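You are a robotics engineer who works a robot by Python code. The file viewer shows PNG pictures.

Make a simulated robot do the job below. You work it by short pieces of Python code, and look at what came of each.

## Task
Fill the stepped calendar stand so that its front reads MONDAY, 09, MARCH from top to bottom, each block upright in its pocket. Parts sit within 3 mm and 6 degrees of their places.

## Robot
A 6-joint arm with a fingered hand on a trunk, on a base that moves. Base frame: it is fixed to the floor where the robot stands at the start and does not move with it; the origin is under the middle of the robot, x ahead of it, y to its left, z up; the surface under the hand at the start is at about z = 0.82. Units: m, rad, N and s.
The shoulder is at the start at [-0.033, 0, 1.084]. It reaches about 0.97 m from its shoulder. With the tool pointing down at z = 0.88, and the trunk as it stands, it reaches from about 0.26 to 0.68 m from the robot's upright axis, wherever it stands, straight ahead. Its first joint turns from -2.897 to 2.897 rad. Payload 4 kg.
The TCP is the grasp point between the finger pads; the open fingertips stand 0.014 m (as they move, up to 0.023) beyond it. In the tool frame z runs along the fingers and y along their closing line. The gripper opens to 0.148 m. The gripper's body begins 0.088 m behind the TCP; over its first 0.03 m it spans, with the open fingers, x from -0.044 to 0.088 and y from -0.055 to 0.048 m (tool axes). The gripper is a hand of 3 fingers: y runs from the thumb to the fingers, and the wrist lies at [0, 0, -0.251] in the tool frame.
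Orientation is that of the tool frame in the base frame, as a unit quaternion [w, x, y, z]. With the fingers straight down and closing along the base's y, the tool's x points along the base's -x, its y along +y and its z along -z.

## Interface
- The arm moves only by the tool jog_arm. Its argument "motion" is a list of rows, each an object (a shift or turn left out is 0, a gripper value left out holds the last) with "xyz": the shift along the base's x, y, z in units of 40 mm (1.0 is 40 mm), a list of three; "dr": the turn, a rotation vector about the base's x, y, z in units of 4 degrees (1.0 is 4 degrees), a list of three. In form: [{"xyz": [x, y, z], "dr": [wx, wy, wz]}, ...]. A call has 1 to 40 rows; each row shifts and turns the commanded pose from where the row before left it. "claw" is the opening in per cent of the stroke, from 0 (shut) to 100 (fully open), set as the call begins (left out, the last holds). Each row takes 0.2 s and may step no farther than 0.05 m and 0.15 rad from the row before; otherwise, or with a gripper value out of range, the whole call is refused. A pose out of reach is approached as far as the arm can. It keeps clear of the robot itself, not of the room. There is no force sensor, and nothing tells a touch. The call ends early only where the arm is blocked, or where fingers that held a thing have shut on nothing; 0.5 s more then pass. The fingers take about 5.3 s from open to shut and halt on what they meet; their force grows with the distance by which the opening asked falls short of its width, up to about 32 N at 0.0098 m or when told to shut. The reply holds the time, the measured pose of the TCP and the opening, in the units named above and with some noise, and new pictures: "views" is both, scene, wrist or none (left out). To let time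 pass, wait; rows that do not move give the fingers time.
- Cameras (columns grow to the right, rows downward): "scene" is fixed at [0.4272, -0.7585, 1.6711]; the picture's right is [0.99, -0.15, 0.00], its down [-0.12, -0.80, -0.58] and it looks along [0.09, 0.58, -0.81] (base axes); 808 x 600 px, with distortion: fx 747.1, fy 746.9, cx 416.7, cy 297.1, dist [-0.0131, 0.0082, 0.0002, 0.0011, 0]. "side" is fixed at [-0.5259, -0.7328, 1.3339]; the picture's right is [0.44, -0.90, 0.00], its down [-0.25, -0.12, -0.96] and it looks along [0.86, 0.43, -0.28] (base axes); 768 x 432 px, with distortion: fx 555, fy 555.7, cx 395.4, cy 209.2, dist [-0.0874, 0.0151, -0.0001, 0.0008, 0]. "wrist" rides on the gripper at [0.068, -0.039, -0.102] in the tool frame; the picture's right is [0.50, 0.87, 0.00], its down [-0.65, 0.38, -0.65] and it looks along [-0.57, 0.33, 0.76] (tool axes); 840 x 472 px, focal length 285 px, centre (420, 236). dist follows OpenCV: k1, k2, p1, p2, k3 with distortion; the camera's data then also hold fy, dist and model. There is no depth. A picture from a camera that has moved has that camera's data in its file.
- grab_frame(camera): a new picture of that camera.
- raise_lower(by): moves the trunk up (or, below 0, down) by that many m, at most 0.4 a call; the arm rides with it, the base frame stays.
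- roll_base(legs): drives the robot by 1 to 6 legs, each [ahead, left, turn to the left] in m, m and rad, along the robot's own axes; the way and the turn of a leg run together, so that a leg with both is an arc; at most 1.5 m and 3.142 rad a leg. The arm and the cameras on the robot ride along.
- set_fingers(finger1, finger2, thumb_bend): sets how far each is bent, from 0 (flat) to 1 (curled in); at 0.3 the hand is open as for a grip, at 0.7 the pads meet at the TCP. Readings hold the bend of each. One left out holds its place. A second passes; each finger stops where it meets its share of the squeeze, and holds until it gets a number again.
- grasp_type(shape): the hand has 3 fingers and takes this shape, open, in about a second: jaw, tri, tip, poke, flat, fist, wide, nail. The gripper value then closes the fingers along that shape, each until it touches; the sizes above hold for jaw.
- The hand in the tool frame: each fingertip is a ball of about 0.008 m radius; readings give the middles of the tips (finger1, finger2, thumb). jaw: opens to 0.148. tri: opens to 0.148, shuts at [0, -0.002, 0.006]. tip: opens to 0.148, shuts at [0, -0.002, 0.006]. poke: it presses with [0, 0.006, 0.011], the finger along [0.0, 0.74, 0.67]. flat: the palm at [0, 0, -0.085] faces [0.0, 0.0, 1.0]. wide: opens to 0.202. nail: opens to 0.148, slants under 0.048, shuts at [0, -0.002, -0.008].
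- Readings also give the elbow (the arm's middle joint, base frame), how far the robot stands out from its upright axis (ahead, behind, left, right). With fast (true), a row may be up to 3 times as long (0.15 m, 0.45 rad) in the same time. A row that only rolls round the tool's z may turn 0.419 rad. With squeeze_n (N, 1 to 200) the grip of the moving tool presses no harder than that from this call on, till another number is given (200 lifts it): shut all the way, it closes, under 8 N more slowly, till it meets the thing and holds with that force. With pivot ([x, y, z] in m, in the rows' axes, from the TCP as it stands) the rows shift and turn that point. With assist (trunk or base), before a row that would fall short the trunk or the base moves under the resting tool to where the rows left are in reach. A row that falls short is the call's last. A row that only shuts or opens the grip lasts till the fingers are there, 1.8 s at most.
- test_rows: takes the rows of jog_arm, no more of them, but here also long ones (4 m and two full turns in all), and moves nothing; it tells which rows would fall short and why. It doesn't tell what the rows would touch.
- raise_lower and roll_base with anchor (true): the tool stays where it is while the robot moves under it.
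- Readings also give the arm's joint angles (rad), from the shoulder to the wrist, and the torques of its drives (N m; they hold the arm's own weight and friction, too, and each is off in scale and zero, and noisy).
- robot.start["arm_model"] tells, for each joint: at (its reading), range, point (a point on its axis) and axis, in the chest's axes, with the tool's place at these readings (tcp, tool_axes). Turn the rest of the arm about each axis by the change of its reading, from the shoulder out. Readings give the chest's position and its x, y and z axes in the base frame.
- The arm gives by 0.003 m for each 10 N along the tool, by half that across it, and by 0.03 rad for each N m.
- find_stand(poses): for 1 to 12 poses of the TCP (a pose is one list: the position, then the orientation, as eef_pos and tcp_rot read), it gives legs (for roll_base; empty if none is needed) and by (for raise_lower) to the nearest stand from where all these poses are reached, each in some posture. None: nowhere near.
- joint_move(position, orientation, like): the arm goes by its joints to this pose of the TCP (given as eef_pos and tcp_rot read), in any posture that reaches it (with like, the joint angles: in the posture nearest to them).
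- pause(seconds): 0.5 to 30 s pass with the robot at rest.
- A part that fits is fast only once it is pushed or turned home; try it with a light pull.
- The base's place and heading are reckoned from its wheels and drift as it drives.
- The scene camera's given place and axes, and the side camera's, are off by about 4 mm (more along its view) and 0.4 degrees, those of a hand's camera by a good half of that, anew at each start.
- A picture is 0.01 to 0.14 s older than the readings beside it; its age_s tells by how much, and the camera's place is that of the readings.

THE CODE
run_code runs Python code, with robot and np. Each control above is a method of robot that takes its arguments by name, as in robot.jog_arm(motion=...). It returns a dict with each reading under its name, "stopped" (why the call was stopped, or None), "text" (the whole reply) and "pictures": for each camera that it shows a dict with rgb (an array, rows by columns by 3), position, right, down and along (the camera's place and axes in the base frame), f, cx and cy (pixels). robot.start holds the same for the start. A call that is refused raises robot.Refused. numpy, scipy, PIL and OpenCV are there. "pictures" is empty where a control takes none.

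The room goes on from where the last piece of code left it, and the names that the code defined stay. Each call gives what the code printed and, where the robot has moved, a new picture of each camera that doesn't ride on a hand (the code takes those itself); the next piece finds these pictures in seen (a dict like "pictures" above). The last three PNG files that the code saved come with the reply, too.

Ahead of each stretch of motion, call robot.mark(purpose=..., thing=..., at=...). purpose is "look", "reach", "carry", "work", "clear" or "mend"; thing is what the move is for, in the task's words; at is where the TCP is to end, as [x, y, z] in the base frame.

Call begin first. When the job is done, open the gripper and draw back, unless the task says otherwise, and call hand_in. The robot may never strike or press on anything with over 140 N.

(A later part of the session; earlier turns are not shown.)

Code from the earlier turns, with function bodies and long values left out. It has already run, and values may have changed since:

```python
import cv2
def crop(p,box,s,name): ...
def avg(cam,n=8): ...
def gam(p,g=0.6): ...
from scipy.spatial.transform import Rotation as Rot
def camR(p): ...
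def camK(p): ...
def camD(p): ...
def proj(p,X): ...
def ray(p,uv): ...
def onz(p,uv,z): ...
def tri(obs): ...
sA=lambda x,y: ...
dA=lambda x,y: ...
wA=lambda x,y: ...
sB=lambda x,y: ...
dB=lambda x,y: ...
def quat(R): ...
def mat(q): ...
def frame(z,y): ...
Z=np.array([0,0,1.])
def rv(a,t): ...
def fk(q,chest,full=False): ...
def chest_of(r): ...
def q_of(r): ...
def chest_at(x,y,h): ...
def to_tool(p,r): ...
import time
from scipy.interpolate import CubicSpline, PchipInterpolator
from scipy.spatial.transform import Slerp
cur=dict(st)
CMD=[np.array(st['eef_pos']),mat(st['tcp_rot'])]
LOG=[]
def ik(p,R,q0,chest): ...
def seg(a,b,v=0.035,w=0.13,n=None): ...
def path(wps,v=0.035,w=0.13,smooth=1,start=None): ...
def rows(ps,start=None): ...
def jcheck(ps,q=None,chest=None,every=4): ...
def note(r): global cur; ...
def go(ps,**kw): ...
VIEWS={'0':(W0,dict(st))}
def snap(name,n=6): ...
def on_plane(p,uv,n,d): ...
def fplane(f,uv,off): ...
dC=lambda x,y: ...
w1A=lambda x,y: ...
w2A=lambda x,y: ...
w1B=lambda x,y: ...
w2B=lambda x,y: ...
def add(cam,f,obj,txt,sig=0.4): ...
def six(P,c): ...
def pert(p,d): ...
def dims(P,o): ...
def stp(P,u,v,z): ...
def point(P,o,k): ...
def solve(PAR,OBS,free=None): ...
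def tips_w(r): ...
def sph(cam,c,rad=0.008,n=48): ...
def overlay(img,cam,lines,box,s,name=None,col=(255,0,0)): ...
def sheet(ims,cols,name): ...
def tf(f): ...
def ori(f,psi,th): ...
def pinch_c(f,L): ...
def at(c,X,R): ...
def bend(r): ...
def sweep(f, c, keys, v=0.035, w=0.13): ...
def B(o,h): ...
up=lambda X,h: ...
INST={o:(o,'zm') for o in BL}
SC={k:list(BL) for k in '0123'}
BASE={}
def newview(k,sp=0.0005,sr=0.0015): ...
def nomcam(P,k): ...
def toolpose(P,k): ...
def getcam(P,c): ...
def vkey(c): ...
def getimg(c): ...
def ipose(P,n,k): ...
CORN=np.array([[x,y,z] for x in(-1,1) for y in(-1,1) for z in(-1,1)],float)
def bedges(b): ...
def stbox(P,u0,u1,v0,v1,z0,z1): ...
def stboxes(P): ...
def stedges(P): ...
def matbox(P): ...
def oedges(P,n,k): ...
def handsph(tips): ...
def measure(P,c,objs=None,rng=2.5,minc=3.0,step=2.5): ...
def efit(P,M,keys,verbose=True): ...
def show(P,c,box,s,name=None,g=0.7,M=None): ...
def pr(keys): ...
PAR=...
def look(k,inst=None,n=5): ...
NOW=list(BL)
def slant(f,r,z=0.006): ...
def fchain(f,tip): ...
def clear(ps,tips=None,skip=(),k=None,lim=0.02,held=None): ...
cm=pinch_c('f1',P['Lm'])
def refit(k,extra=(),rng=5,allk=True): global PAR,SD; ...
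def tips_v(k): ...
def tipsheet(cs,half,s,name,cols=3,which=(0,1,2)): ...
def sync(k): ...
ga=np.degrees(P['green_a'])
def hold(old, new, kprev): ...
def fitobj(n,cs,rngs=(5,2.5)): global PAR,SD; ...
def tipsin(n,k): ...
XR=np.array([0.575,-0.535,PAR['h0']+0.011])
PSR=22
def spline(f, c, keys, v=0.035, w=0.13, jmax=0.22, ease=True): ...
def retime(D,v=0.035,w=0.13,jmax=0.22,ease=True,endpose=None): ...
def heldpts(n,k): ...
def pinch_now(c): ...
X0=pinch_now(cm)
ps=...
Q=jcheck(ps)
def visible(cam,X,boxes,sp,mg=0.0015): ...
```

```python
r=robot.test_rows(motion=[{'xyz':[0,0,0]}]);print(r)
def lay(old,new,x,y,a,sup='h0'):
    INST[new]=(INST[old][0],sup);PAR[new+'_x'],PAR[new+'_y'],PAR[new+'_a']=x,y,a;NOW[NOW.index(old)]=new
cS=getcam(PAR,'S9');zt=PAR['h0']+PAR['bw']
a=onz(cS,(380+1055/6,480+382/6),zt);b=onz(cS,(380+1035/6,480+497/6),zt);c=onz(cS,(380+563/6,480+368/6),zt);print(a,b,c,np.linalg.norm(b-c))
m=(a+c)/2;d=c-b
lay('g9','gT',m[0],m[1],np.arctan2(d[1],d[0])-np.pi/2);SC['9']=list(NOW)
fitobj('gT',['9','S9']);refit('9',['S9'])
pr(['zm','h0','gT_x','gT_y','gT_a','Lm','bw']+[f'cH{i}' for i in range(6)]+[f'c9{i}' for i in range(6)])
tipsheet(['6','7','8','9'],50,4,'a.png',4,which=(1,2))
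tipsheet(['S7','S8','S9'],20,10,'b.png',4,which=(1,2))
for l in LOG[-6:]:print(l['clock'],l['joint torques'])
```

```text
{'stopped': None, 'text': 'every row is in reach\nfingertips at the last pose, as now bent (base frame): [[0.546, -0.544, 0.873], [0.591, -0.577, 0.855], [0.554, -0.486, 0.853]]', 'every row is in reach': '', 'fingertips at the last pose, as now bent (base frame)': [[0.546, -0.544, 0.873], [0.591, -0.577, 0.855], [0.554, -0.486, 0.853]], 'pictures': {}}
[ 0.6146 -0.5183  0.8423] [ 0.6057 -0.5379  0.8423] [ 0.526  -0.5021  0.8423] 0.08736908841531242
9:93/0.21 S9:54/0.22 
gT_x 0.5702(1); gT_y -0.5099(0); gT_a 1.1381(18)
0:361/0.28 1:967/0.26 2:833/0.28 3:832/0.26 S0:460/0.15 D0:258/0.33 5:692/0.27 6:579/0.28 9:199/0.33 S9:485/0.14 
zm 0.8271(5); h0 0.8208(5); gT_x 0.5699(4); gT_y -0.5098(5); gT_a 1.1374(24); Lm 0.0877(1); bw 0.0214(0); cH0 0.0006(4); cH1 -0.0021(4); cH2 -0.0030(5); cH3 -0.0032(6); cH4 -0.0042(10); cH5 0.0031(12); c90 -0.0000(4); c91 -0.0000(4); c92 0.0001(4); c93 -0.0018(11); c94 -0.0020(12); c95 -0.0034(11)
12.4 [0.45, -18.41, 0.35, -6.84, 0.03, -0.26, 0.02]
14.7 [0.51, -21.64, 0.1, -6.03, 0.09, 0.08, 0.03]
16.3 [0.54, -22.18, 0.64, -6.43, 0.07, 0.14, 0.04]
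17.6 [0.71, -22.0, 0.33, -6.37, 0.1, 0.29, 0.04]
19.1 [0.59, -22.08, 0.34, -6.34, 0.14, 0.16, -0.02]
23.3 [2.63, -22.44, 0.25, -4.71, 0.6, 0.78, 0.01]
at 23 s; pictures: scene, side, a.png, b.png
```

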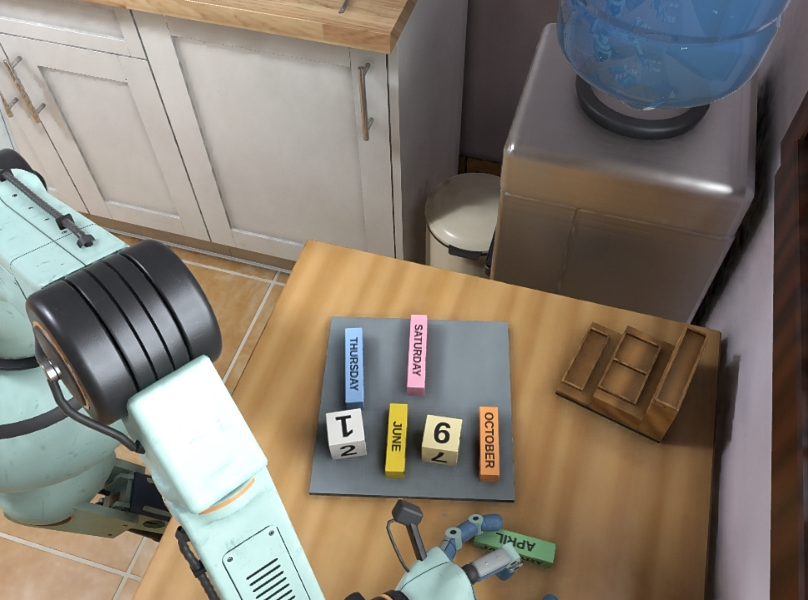

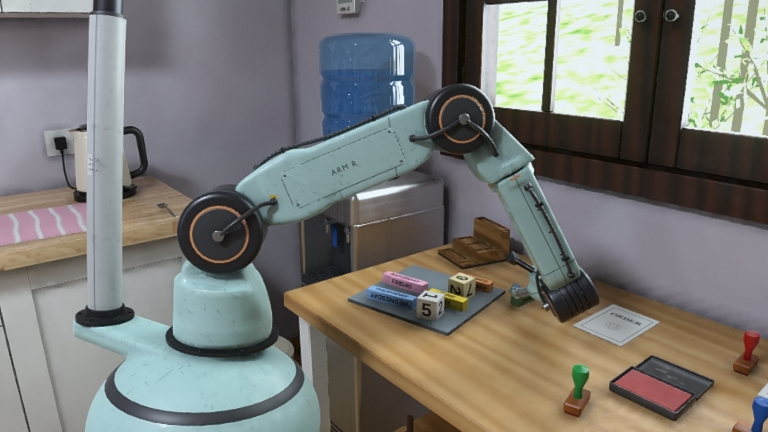

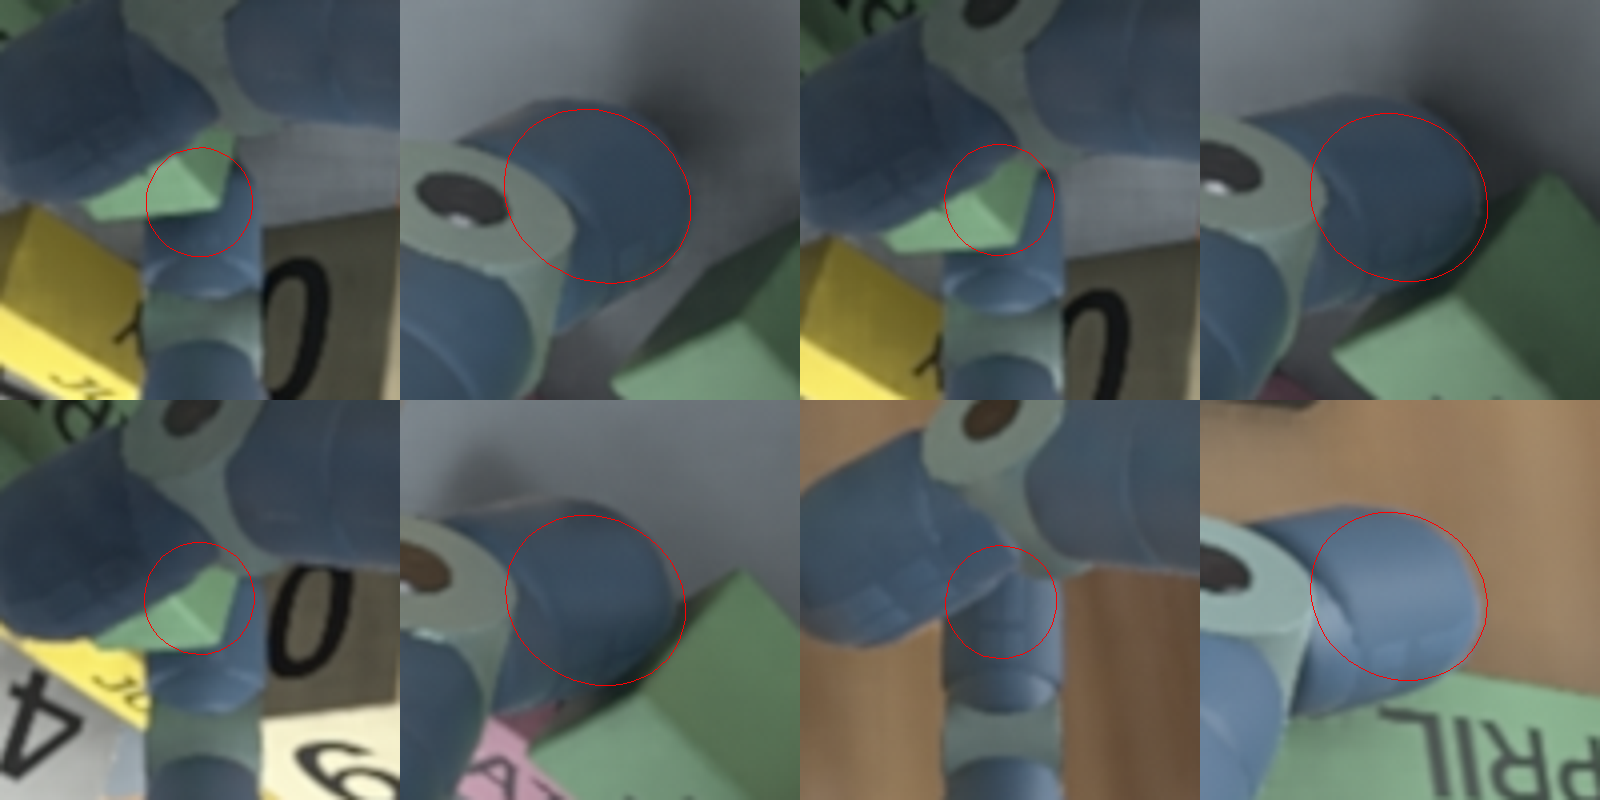

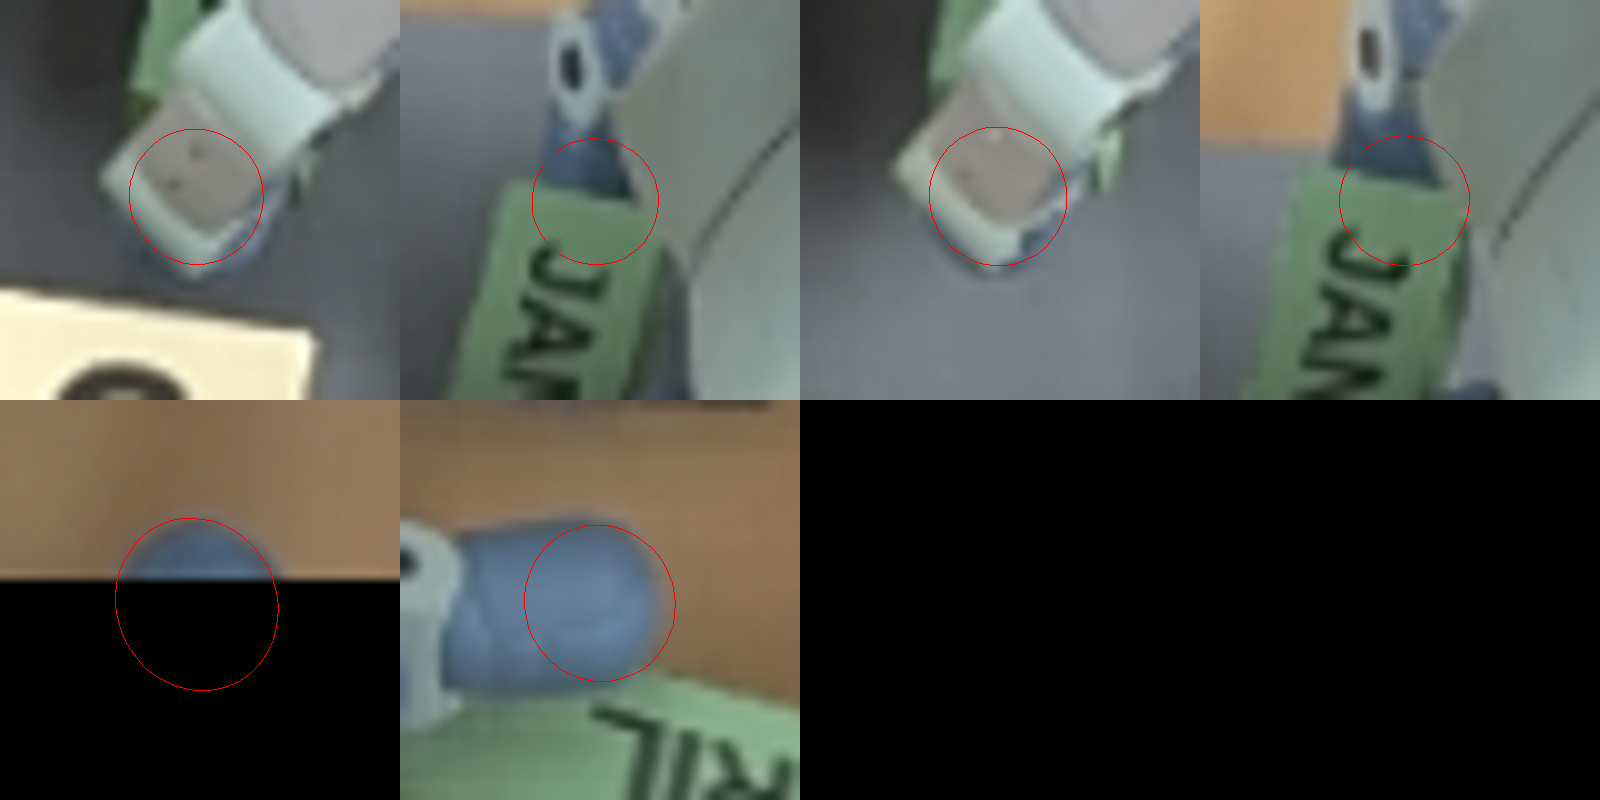

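```python
sync('9');P=PAR
RE=0.0068
def pinch_c(f,L): return -0.5*(L/2+RE)/np.cos(np.pi/6)*tf(f)+[0,0,0.006]
def jawtips(r1,r2,r3): return [tf(f)*r+Z*0.006 for f,r in zip(['f1','f2','th'],[r1,r2,r3])]
cm=pinch_c('th',P['Lm']);ga=np.degrees(P['gT_a']);G0=np.array([P['gT_x'],P['gT_y'],P['h0']+0.013])
gp=at(cm,G0,ori('th',ga,2))
def dense(wps,n=60):
    a=tuple(CMD);K=[a]+[w_[:2] for w_ in wps];d=np.r_[0,np.cumsum([np.sqrt(max(np.linalg.norm(y[0]-x[0])/0.035,Rot.from_matrix(y[1]@x[1].T).magnitude()/0.13)) for x,y in zip(K[:-1],K[1:])])]
    t=np.linspace(0,d[-1],n*2+1);Pp=PchipInterpolator(d,[k[0] for k in K])(t);qs=Rot.from_matrix([k[1] for k in K]).as_quat()
    for i in range(1,len(qs)):
        if qs[i]@qs[i-1]<0:qs[i]*=-1
    return list(zip(Pp,Rot.from_quat(PchipInterpolator(d,qs)(t)).as_matrix()))
def mix(A,Bm,s): return Rot.from_rotvec(Rot.from_matrix(Bm@A.T).as_rotvec()*s).as_matrix()@A
hv=(up(gp[0],0.04),gp[1])
ps=retime(dense([((CMD[0]+hv[0])/2+Z*0.035,mix(CMD[1],hv[1],0.5)),hv]))
jcheck(ps);clear(ps,tips=jawtips(.068,.068,.068),lim=0.03);clear([gp],tips=jawtips(.068,.068,.068))
```

```text
n 18 err 0.0000 margins [1.9  1.13 0.72 1.12 0.7  1.45] maxstep [0.04 0.08 0.09 0.16 0.12 0.22] end [0.56 0.72 1.32 0.15 0.97 1.36]
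clear mm: {'gT': (np.float64(4.6), 'thD', 0), 'mat': (np.float64(29.9), 'thD', 0), 'table': (np.float64(21.5), 'f2D', 0)}
clear mm: {'gT': (np.float64(6.7), 'f2D', 0), 'mat': (np.float64(13.4), 'thD', 0), 'table': (np.float64(4.5), 'f1D', 0)}
at 23 s; pictures: none, as the robot has not moved
```

```python
robot.mark(purpose='mend',thing='MARCH block (green bar), pick it up again after the slip',at=[float(x) for x in gp[0]])
go(ps,claw=81)
w=look('a');refit('a');pr(['h0','gT_x','gT_y','gT_a']+[f'ca{i}' for i in range(6)]);tipsin('gT','a')
show(PAR,'a',(0,0,840,472),1.8,'a.png')
```

```text
t 27.3 stop None pos [0.5825, -0.4811, 0.8803] dp [ 0.0004  0.0024 -0.0005] dr [-0.46  0.08 -0.46] w 0.1195 bend [0.38, 0.38, 0.38] 
  tips [[0.0588, 0.0343, 0.006], [-0.0592, 0.0336, 0.0059], [-0.0004, -0.068, 0.0068]] q [0.557, 0.719, 0.0, 1.326, 0.138, 0.963, 1.381] chest [0.0256, -0.17, 1.0893]
0:361/0.29 1:960/0.28 2:851/0.28 3:845/0.26 S0:459/0.17 D0:269/0.28 5:693/0.28 6:583/0.26 9:194/0.35 S9:486/0.16 a:551/0.32 
h0 0.8198(5); gT_x 0.5713(4); gT_y -0.5099(4); gT_a 1.1417(20); ca0 0.0001(3); ca1 0.0008(3); ca2 -0.0008(3); ca3 -0.0000(8); ca4 0.0005(8); ca5 0.0003(7)
tips in gT [[-4.5, -56.8, 43.6], [-2.3, 61.2, 43.4], [98.5, 1.1, 45.4]]
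at 27 s; pictures: scene, side, a.png
```

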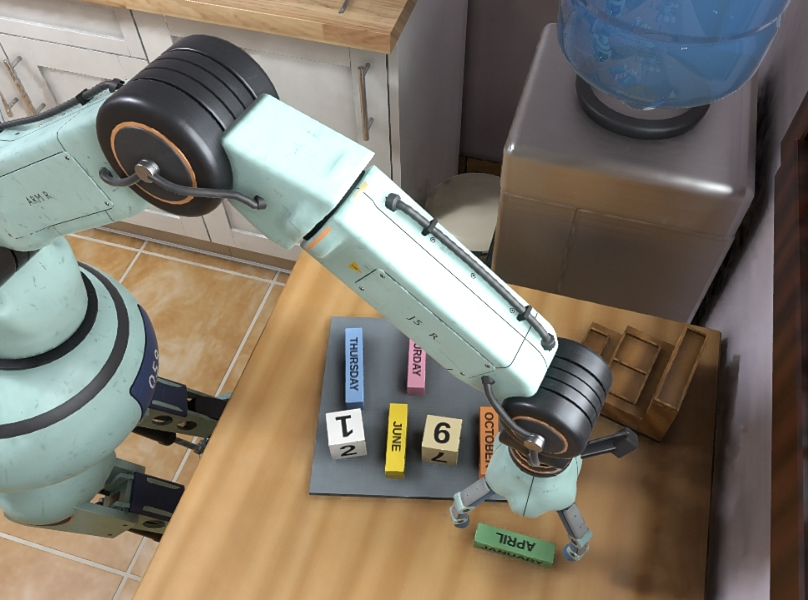

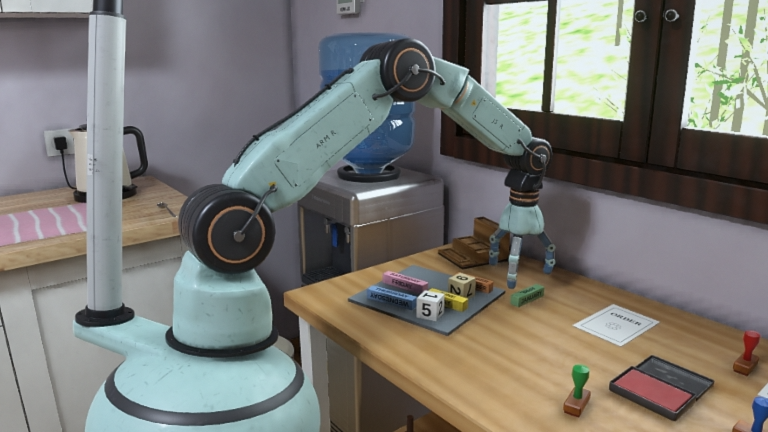

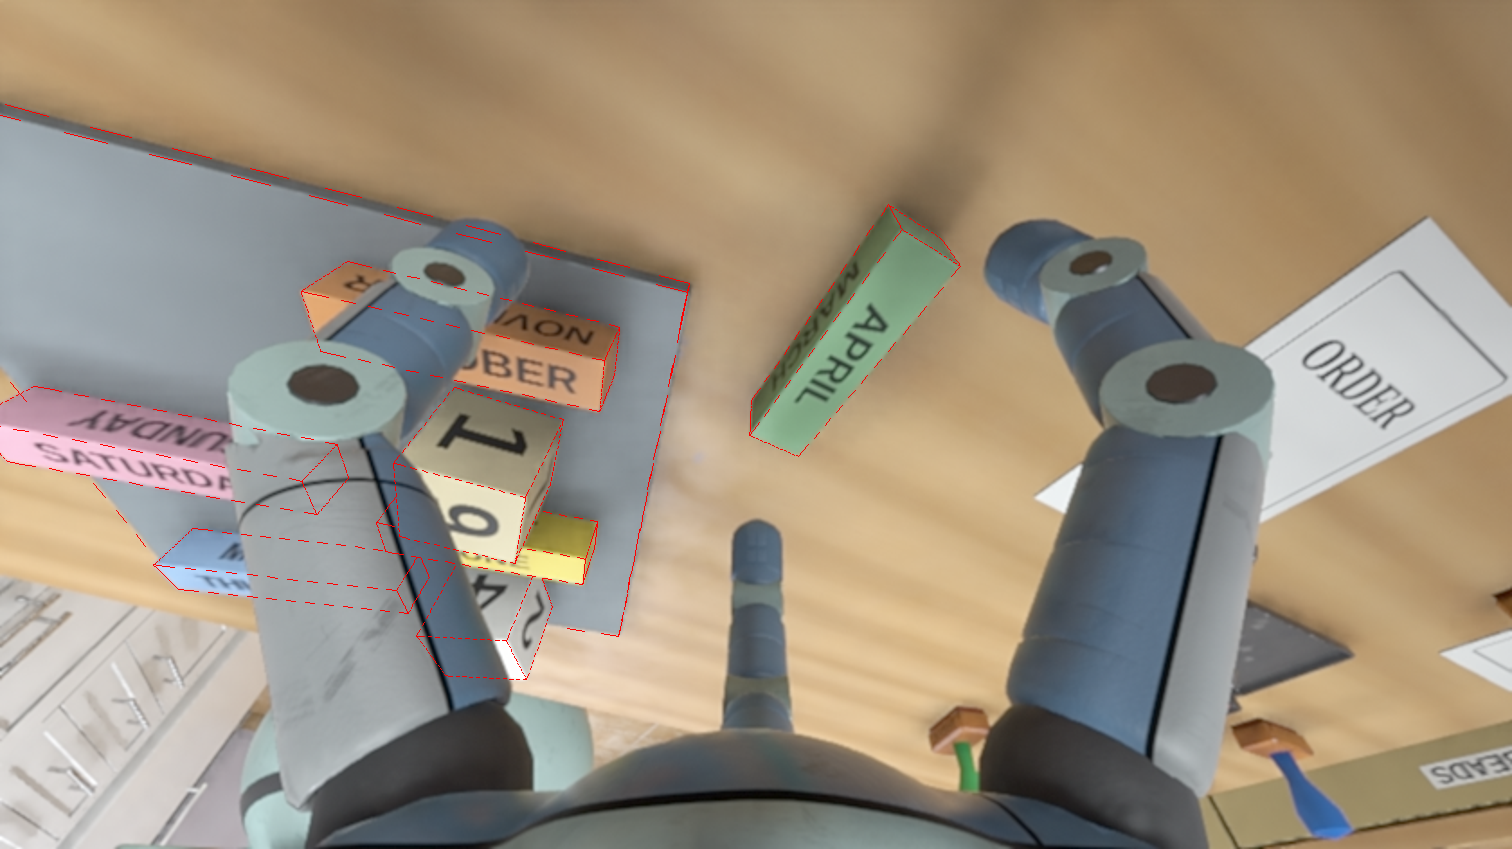

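```python
sync('a');P=PAR
ga=np.degrees(P['gT_a']);G0=np.array([P['gT_x'],P['gT_y'],P['h0']+0.013])
gp=at(cm,G0,ori('th',ga,2))
go(path([(*gp,0.011)]),squeeze_n=12)
w=look('b');refit('b');tipsin('gT','b')
c,R,h=ipose(PAR,'gT','b');tt=(tips_v('b')-c)@R
if abs(tt[0,1]+tt[1,1])<0.005 and abs(tt[:2,0].mean()+0.0045)<0.002 and abs(tt[:2,2].mean()-0.002)<0.0015:
    note(robot.set_fingers(finger1=0.6,finger2=0.6))
    hold('gT','gc','b');w=look('c');fitobj('gc',['c','Sc']);tipsin('gc','c')
    show(PAR,'c',(330,80,730,380),3.5,'a.png');show(PAR,'Sc',(440,490,610,590),8,'b.png')
```

```text
t 28.8 stop None pos [0.5851, -0.4834, 0.8395] dp [ 0.0017  0.0001 -0.0003] dr [0.03 0.19 0.35] w 0.1195 bend [0.38, 0.38, 0.38] 
  tips [[0.0588, 0.0343, 0.006], [-0.0592, 0.0336, 0.0059], [-0.0004, -0.068, 0.0068]] q [0.557, 0.794, 0.0, 1.311, 0.155, 0.911, 1.346] chest [0.0257, -0.1701, 1.0893]
0:362/0.30 1:960/0.30 2:862/0.27 3:853/0.27 S0:461/0.17 D0:279/0.26 5:683/0.30 6:585/0.29 9:195/0.35 S9:487/0.17 a:551/0.27 b:485/0.29 
tips in gT [[-4.9, -60.5, 1.8], [-5.0, 57.5, 2.1], [97.0, -0.6, 4.9]]
t 29.8 stop None pos [0.585, -0.4835, 0.8396] dp [ 0.0016 -0.     -0.0002] dr [0.01 0.08 0.35] w 0.0917 bend [0.44, 0.44, 0.39] 
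  tips [[0.0506, 0.0255, 0.007], [-0.0503, 0.0261, 0.0071], [-0.0004, -0.068, 0.0068]] q [0.557, 0.792, 0.0, 1.311, 0.155, 0.911, 1.346] chest [0.0256, -0.1701, 1.0893]
c:65/0.61 Sc:60/0.61 
cgc0 0.0027(1); cgc1 -0.0020(1); cgc2 -0.0030(2); cgc3 0.1160(77); cgc4 0.0551(50); cgc5 -0.0300(28)
tips in gc [[0.1, -49.4, -4.8], [2.0, 51.4, 0.8], [94.6, -0.4, -9.2]]
at 30 s; pictures: scene, side, a.png, b.png
```

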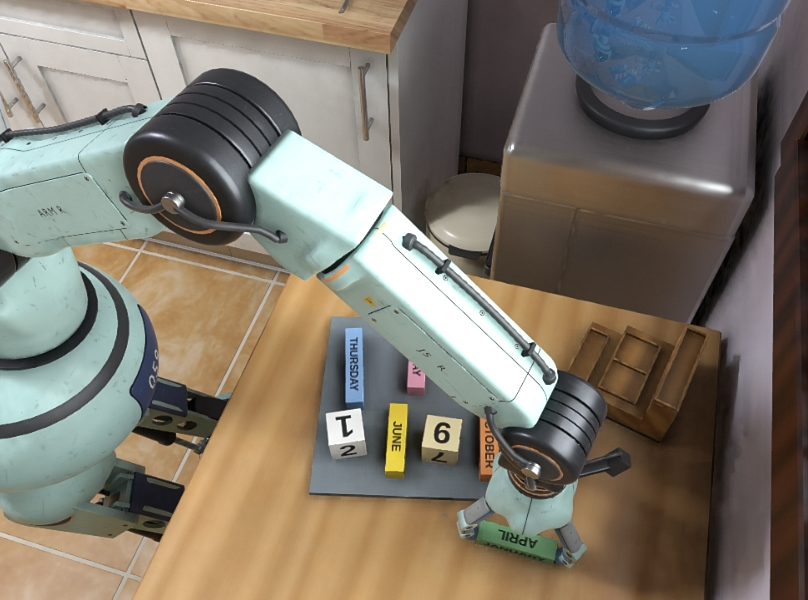

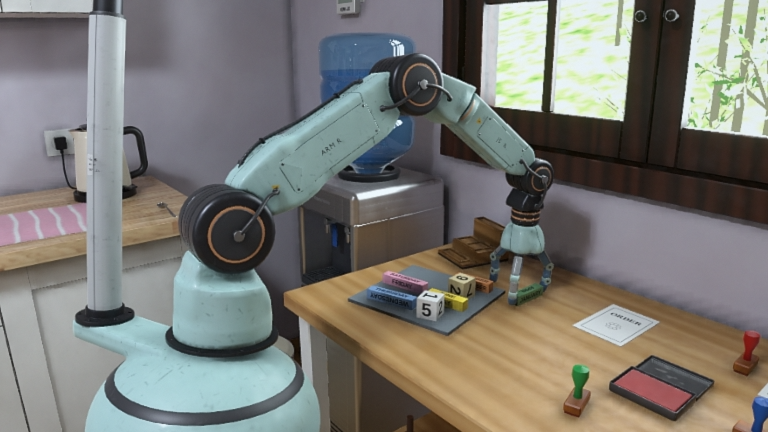

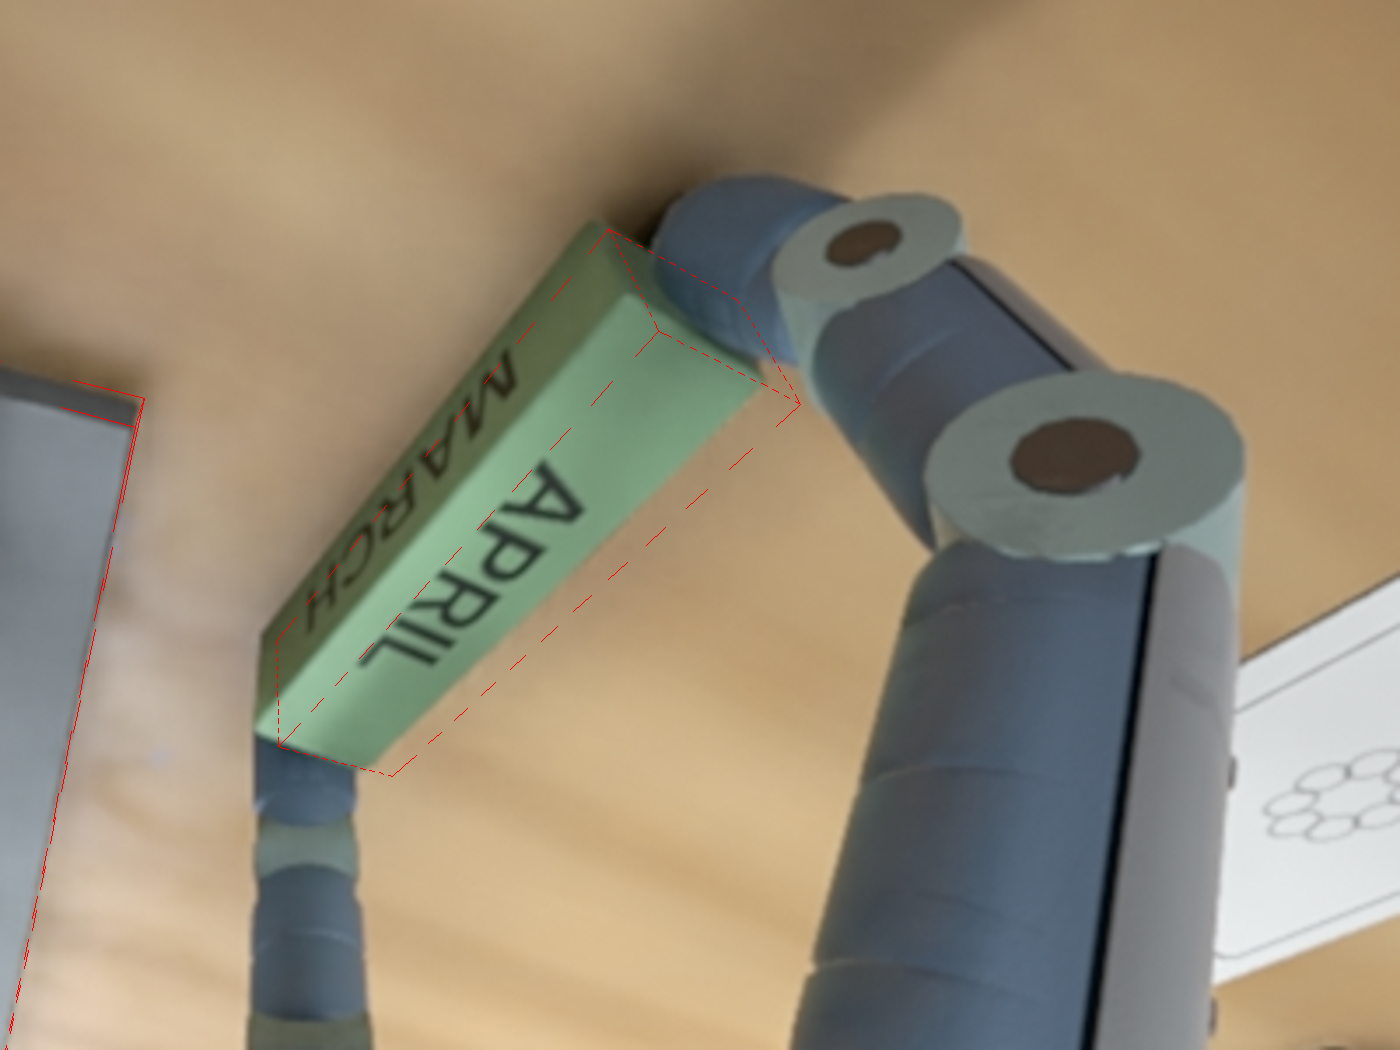

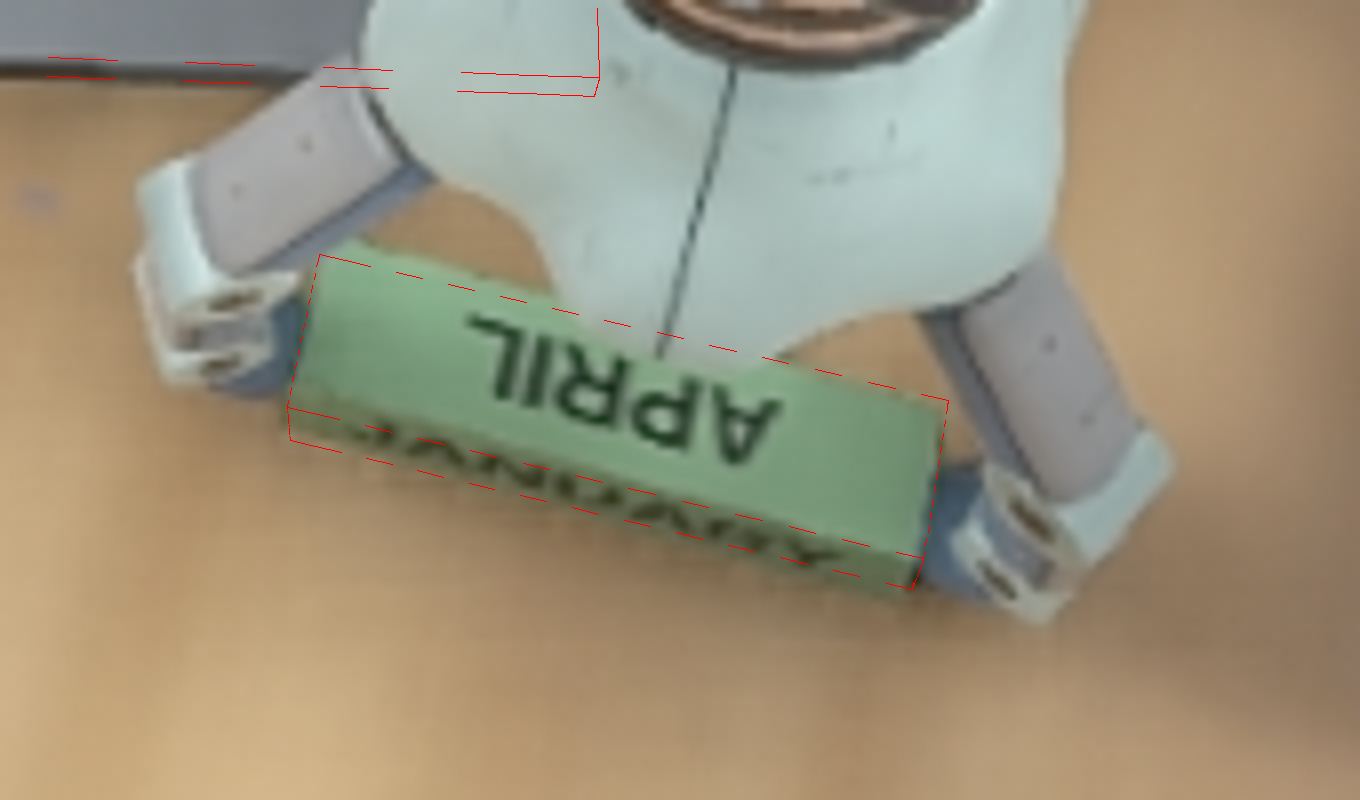

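```python
from scipy.ndimage import gaussian_filter
from scipy.optimize import minimize
def coarse(n,c,nst=24,sp_=0.003,sr=0.04,seed=0):
    P=PAR;k=vkey(c);cam=getcam(P,c);img=getimg(c)['rgbf'];c0,R0_,h=ipose(P,n,k)
    boxes=[ipose(P,x,k) for x in SC[k]]+stboxes(P);p,Rt=toolpose(P,k);sp=handsph(VIEWS[k][1]['fingertips']);sp[:,:3]=p+sp[:,:3]@Rt.T;X=[];T=[]
    for a,b in bedges((c0,R0_,h)):
        x=a+np.outer(np.linspace(0.06,0.94,16),b-a);ok=visible(cam,x,boxes,sp,0.0);X+=list(x[ok]-c0);T+=[(b-a)/np.linalg.norm(b-a)]*ok.sum()
    X=np.array(X);T=np.array(T);t=proj(cam,c0+X+T*1e-3)-proj(cam,c0+X);N=np.c_[-t[:,1],t[:,0]]/np.linalg.norm(t,axis=1)[:,None]
    GR={s:(gaussian_filter(img,(s,s,0),order=(0,1,0)).astype(np.float32),gaussian_filter(img,(s,s,0),order=(1,0,0)).astype(np.float32)) for s in(2.0,0.8)}
    def sc(x,s):
        uv=(proj(cam,c0+x[:3]*sp_+X@Rot.from_rotvec(x[3:]*sr).as_matrix().T)-0.5).astype(np.float32)[None]
        g=cv2.remap(GR[s][0],uv,None,cv2.INTER_LINEAR)[0]*N[:,:1]+cv2.remap(GR[s][1],uv,None,cv2.INTER_LINEAR)[0]*N[:,1:]
        return -np.mean(np.log(0.7+np.linalg.norm(g,axis=1)))+0.01*(x@x)
    rg=np.random.default_rng(seed);Xs=np.vstack([np.zeros(6),rg.normal(size=(3000,6))*[1,1,1,.5,.5,.5]]);S_=np.array([sc(x,2.0) for x in Xs]);res=[]
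    for x in Xs[np.argsort(S_)[:nst//3]]:
        for s in(2.0,0.8):x=minimize(sc,x,args=(s,),method='Nelder-Mead',options=dict(initial_simplex=np.vstack([x,x+np.eye(6)*0.15*s]),maxfev=350)).x
        res.append((sc(x,0.8),x))
    res.sort(key=lambda r:r[0]);x=res[0][1];print('coarse',[round(float(r[0]),2) for r in res])
    cc_,Rn=c0+x[:3]*sp_,Rot.from_rotvec(x[3:]*sr).as_matrix()@R0_
    BASE[n]=(Rt.T@(cc_-p),Rt.T@Rn) if INST[n][1]=='tool' else (cc_,Rn)
    for i in range(6):PAR[f'c{n}{i}']=0.
def attitude(n,k):
    c,R,h=ipose(PAR,n,k);j=np.abs(R[2]).argmax();u_=R[:,j]*np.sign(R[2,j]);print(n,'centre',c,'up axis',j,'lean deg',np.degrees(u_[:2]).round(1),'lowest',bedges((c,R,h))[...,2].min().round(4))
NOW[NOW.index('gc')]='gT';hold('gT','gc','b');BASE['gc']=(BASE['gc'][0]+[0.0015,-0.003,0],BASE['gc'][1])
t0=time.time();coarse('gc','c');fitobj('gc',['c'],(2.5,2.5));tipsin('gc','c');attitude('gc','c');print(time.time()-t0)
print(robot.test_rows(motion=[{'xyz':[0,0,0]}])['text'],tips_w(cur))
show(PAR,'c',(330,80,730,380),3,'a.png')
```

```text
coarse [-3.04, -3.04, -3.04, -3.04, -3.04, -3.04, -3.04, -3.04]
c:152/0.09 
c:153/0.08 
cgc0 0.0001(1); cgc1 -0.0001(1); cgc2 -0.0002(2); cgc3 0.0020(50); cgc4 0.0013(32); cgc5 -0.0025(22)
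tips in gc [[-0.6, -50.5, 0.7], [-2.0, 50.4, 1.1], [92.5, 1.2, 3.4]]
gc centre [ 0.5743 -0.5049  0.831 ] up axis 2 lean deg [-0.5 -0.7] lowest 0.8201
0.746091365814209
every row is in reach
fingertips at the last pose, as now bent (base frame): [[0.619, -0.527, 0.832], [0.528, -0.486, 0.832], [0.612, -0.421, 0.837]] [[ 0.6208 -0.5273  0.8317]
 [ 0.5285 -0.4864  0.8317]
 [ 0.6126 -0.4212  0.8351]]
at 30 s; pictures: scene, side, a.png
```

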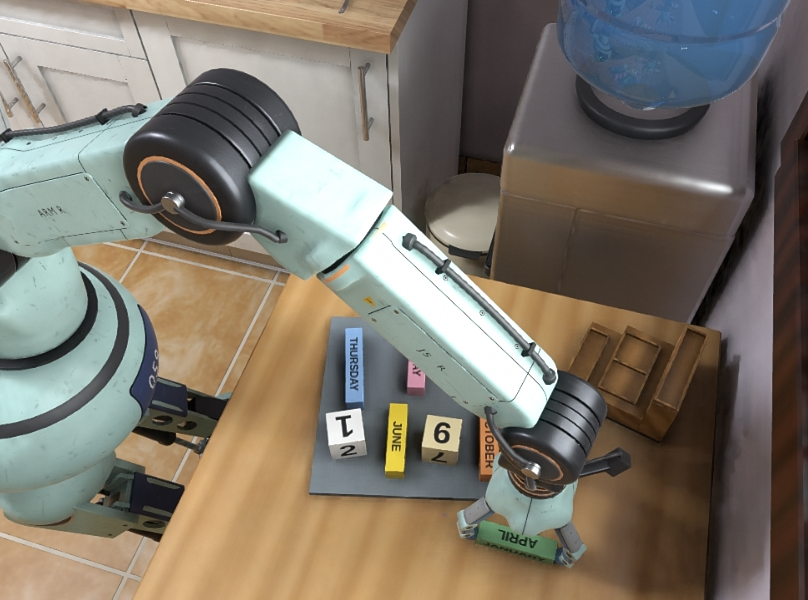

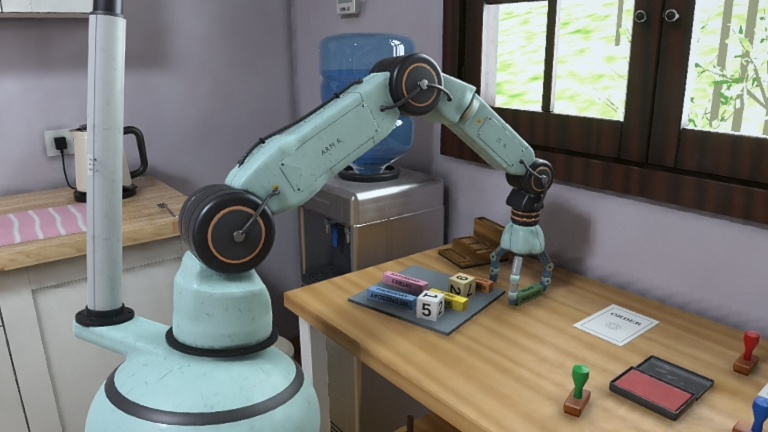

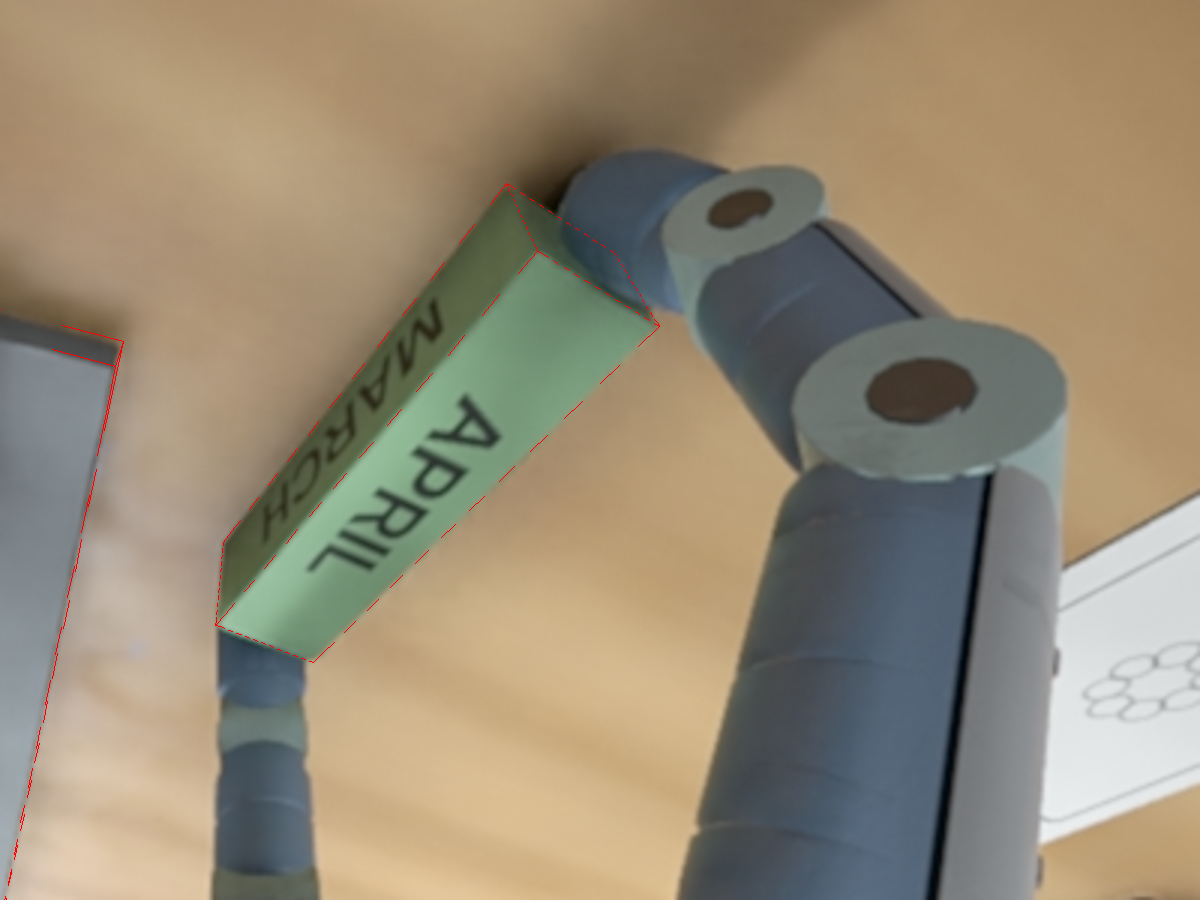

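```python
P=PAR;sa=np.degrees(P['st_a'])
MP=stp(P,P['u1'],0,P['h1']+P['bw']/2)
robot.mark(purpose='carry',thing='MARCH block to the bottom pocket',at=[float(x) for x in at(cm,MP,ori('th',sa+180,2))[0]])
sync('c');go(path([(up(CMD[0],0.015),CMD[1],0.008)]))
def relook(k,old,new,kprev,extra=()):
    hold(old,new,kprev);look(k);coarse(new,k);fitobj(new,[k,*extra],(2.5,));tipsin(new,k);attitude(new,k);print('in tool',BASE[new][0]+six(PAR,new)[:3])
print('in tool',BASE['gc'][0]+six(PAR,'gc')[:3])
relook('d','gc','gd','c')
note(robot.pause(seconds=1.5));relook('e','gd','ge','d')
```

```text
t 30.9 stop None pos [0.5835, -0.4837, 0.856] dp [-0.0007 -0.0009  0.001 ] dr [-0.24  0.01  0.02] w 0.0917 bend [0.44, 0.44, 0.39] 
  tips [[0.0506, 0.0255, 0.007], [-0.0503, 0.0261, 0.0071], [-0.0004, -0.068, 0.0068]] q [0.559, 0.766, 0.0, 1.314, 0.152, 0.934, 1.347] chest [0.0257, -0.1701, 1.0893]
in tool [0.0001 0.0245 0.008 ]
coarse [-3.03, -3.03, -3.03, -3.03, -3.03, -3.03, -3.03, -3.03]
d:152/0.15 
cgd0 -0.0000(1); cgd1 0.0000(1); cgd2 0.0001(2); cgd3 0.0007(51); cgd4 -0.0021(33); cgd5 -0.0006(23)
tips in gd [[-0.8, -50.5, 0.8], [-1.9, 50.4, 1.1], [92.4, 0.9, 2.4]]
gd centre [ 0.5742 -0.5049  0.846 ] up axis 2 lean deg [-0.7 -1.2] lowest 0.8349
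in tool [0.0001 0.0244 0.008 ]
t 32.4 stop None pos [0.5833, -0.4836, 0.8556] dp [-0.0009 -0.0008  0.0006] dr [-0.24  0.01  0.02] w 0.0917 bend [0.44, 0.44, 0.39] 
  tips [[0.0506, 0.0255, 0.007], [-0.0503, 0.0261, 0.0071], [-0.0004, -0.068, 0.0068]] q [0.559, 0.766, 0.0, 1.314, 0.152, 0.934, 1.347] chest [0.0256, -0.1701, 1.0893]
coarse [-3.03, -3.03, -3.03, -3.03, -3.03, -3.03, -3.03, -3.03]
e:153/0.16 
cge0 -0.0000(1); cge1 0.0000(1); cge2 0.0001(2); cge3 -0.0018(51); cge4 -0.0014(33); cge5 -0.0007(22)
tips in ge [[-0.8, -50.5, 0.9], [-2.0, 50.4, 1.1], [92.4, 1.0, 2.5]]
ge centre [ 0.574  -0.5048  0.8456] up axis 2 lean deg [-0.6 -1.2] lowest 0.8346
in tool [0.0001 0.0245 0.008 ]
at 32 s; pictures: scene, side
```

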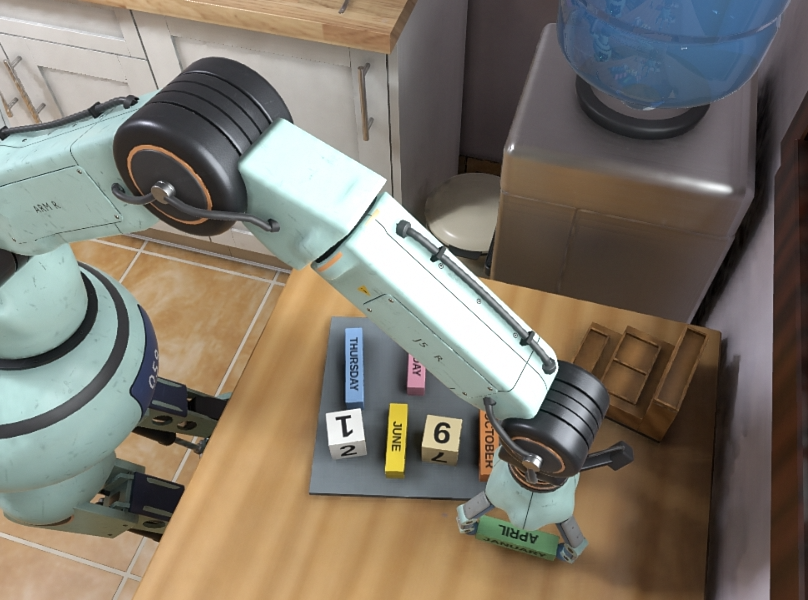

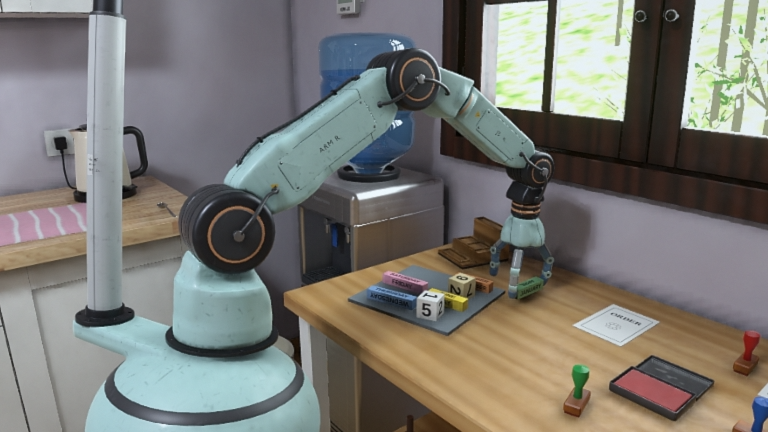

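```python
def intool(n,k):
    c,R,h=ipose(PAR,n,k);p,Rt=toolpose(PAR,k);return Rt.T@(c-p),Rt.T@R
def place(n,k,X,Rb):
    c,R=intool(n,k);Rt=Rb@R.T;return (X-Rt@c,Rt)
def stUV(): a=PAR['st_a'];return np.array([np.cos(a),np.sin(a),0]),np.array([-np.sin(a),np.cos(a),0])
U,V=stUV();sync('e')
tp=place('ge','e',MP,rv(Z,PAR['st_a']+np.pi))
ps=retime(dense([(CMD[0]+[0.02,0.03,0.045],mix(CMD[1],tp[1],0.12)),(up(tp[0],0.06)-U*0.012-V*0.025,mix(CMD[1],tp[1],0.92)),(up(tp[0],0.016),tp[1])]),v=0.03)
jcheck(ps);clear(ps,held=heldpts('ge','e'),lim=0.03);clear([tp],held=heldpts('ge','e'),lim=0.01)
```

```text
n 14 err 0.0000 margins [2.31 1.23 1.06 2.71 0.93 1.66] maxstep [0.04 0.06 0.07 0.01 0.04 0.08] end [0.16 0.83 1.1  0.03 1.06 0.48]
clear mm: {'table': (np.float64(25.5), 'held', 0), 'st0': (np.float64(16.0), 'held', 13), 'st1': (np.float64(17.4), 'f2D', 13), 'st3': (np.float64(11.0), 'held', 13), 'st4': (np.float64(11.0), 'held', 13), 'st5': (np.float64(11.6), 'held', 13), 'st6': (np.float64(11.6), 'held', 13), 'st7': (np.float64(16.9), 'f2D', 13), 'st9': (np.float64(17.0), 'f2D', 13), 'st10': (np.float64(17.6), 'f1D', 13), 'st11': (np.float64(20.7), 'held', 13), 'mat': (np.float64(29.2), 'thD', 13)}
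clear mm: {'st0': (np.float64(-0.0), 'held', 0), 'st3': (np.float64(1.2), 'held', 0), 'st4': (np.float64(1.2), 'held', 0), 'st5': (np.float64(-0.9), 'f2D', 0), 'st6': (np.float64(-1.2), 'f1D', 0)}
at 32 s; pictures: none, as the robot has not moved
```

```python
go(ps)
relook('f','ge','gf','e');refit('f',['Sf'])
STK=['st_x','st_y','st_a','W','d1','d2','d3','h0','h1','h2','h3','hr','hs','t','u1','a1','l1','u2','a2','l2','u3','a3','l3']
pr(STK+[f'cf{i}' for i in range(6)])
def instand(n,k):
    P=PAR;c,R,h=ipose(P,n,k);Rs_=rv(Z,P['st_a']);o=np.array([P['st_x'],P['st_y'],0]);C=(c+(CORN*h)@R.T-o)@Rs_;C=C[np.argsort(C[:,2])[:4]]
    print(n,'centre uvz',((c-o)@Rs_).round(4),'bottom corners',C.round(4).tolist())
instand('gf','f');attitude('gf','f')
show(PAR,'f',(300,0,840,400),3,'a.png',0.55);show(PAR,'Sf',(520,280,740,450),6,'b.png',0.6)
```

```text
t 35.7 stop None pos [0.6973, -0.2734, 0.8681] dp [0.0001 0.     0.0012] dr [ 0.15  0.16 -0.39] w 0.0917 bend [0.44, 0.44, 0.39] 
  tips [[0.0506, 0.0255, 0.007], [-0.0503, 0.0261, 0.0071], [-0.0004, -0.068, 0.0068]] q [0.168, 0.838, 0.0, 1.086, 0.038, 1.073, 0.483] chest [0.0255, -0.1702, 1.0893]
coarse [-3.34, -3.34, -3.34, -3.34, -3.34, -3.34, -3.34, -3.34]
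f:146/0.21 
cgf0 0.0001(1); cgf1 -0.0001(1); cgf2 -0.0002(2); cgf3 0.0013(56); cgf4 0.0002(32); cgf5 -0.0025(22)
tips in gf [[-1.6, -50.1, -0.8], [-2.0, 50.7, 0.9], [92.0, 0.7, 0.1]]
gf centre [ 0.7159 -0.2888  0.8586] up axis 2 lean deg [ 0.3 -1.5] lowest 0.847
in tool [0.0004 0.024  0.0071]
0:372/0.30 1:960/0.32 2:867/0.28 3:856/0.26 S0:459/0.18 D0:278/0.27 5:684/0.31 6:583/0.29 9:195/0.37 S9:487/0.18 a:549/0.27 b:488/0.29 f:1112/0.25 Sf:426/0.19 
Traceback (most recent call last):
  File "code33", line 5, in <module>
    pr(STK+[f'cf{i}' for i in range(6)])
    ~~^^^^^^^^^^^^^^^^^^^^^^^^^^^^^^^^^^
  File "code16", line 145, in pr
    def pr(keys): print('; '.join(f'{k} {PAR[k]:.4f}({SD[k]*1e4:.0f})' for k in keys))
                        ~~~~~~~~~^^^^^^^^^^^^^^^^^^^^^^^^^^^^^^^^^^^^^^^^^^^^^^^^^^^^
  File "code16", line 145, in <genexpr>
    def pr(keys): print('; '.join(f'{k} {PAR[k]:.4f}({SD[k]*1e4:.0f})' for k in keys))
                                                      ~~^^^
KeyError: 'u3'
at 36 s; pictures: scene, side
```

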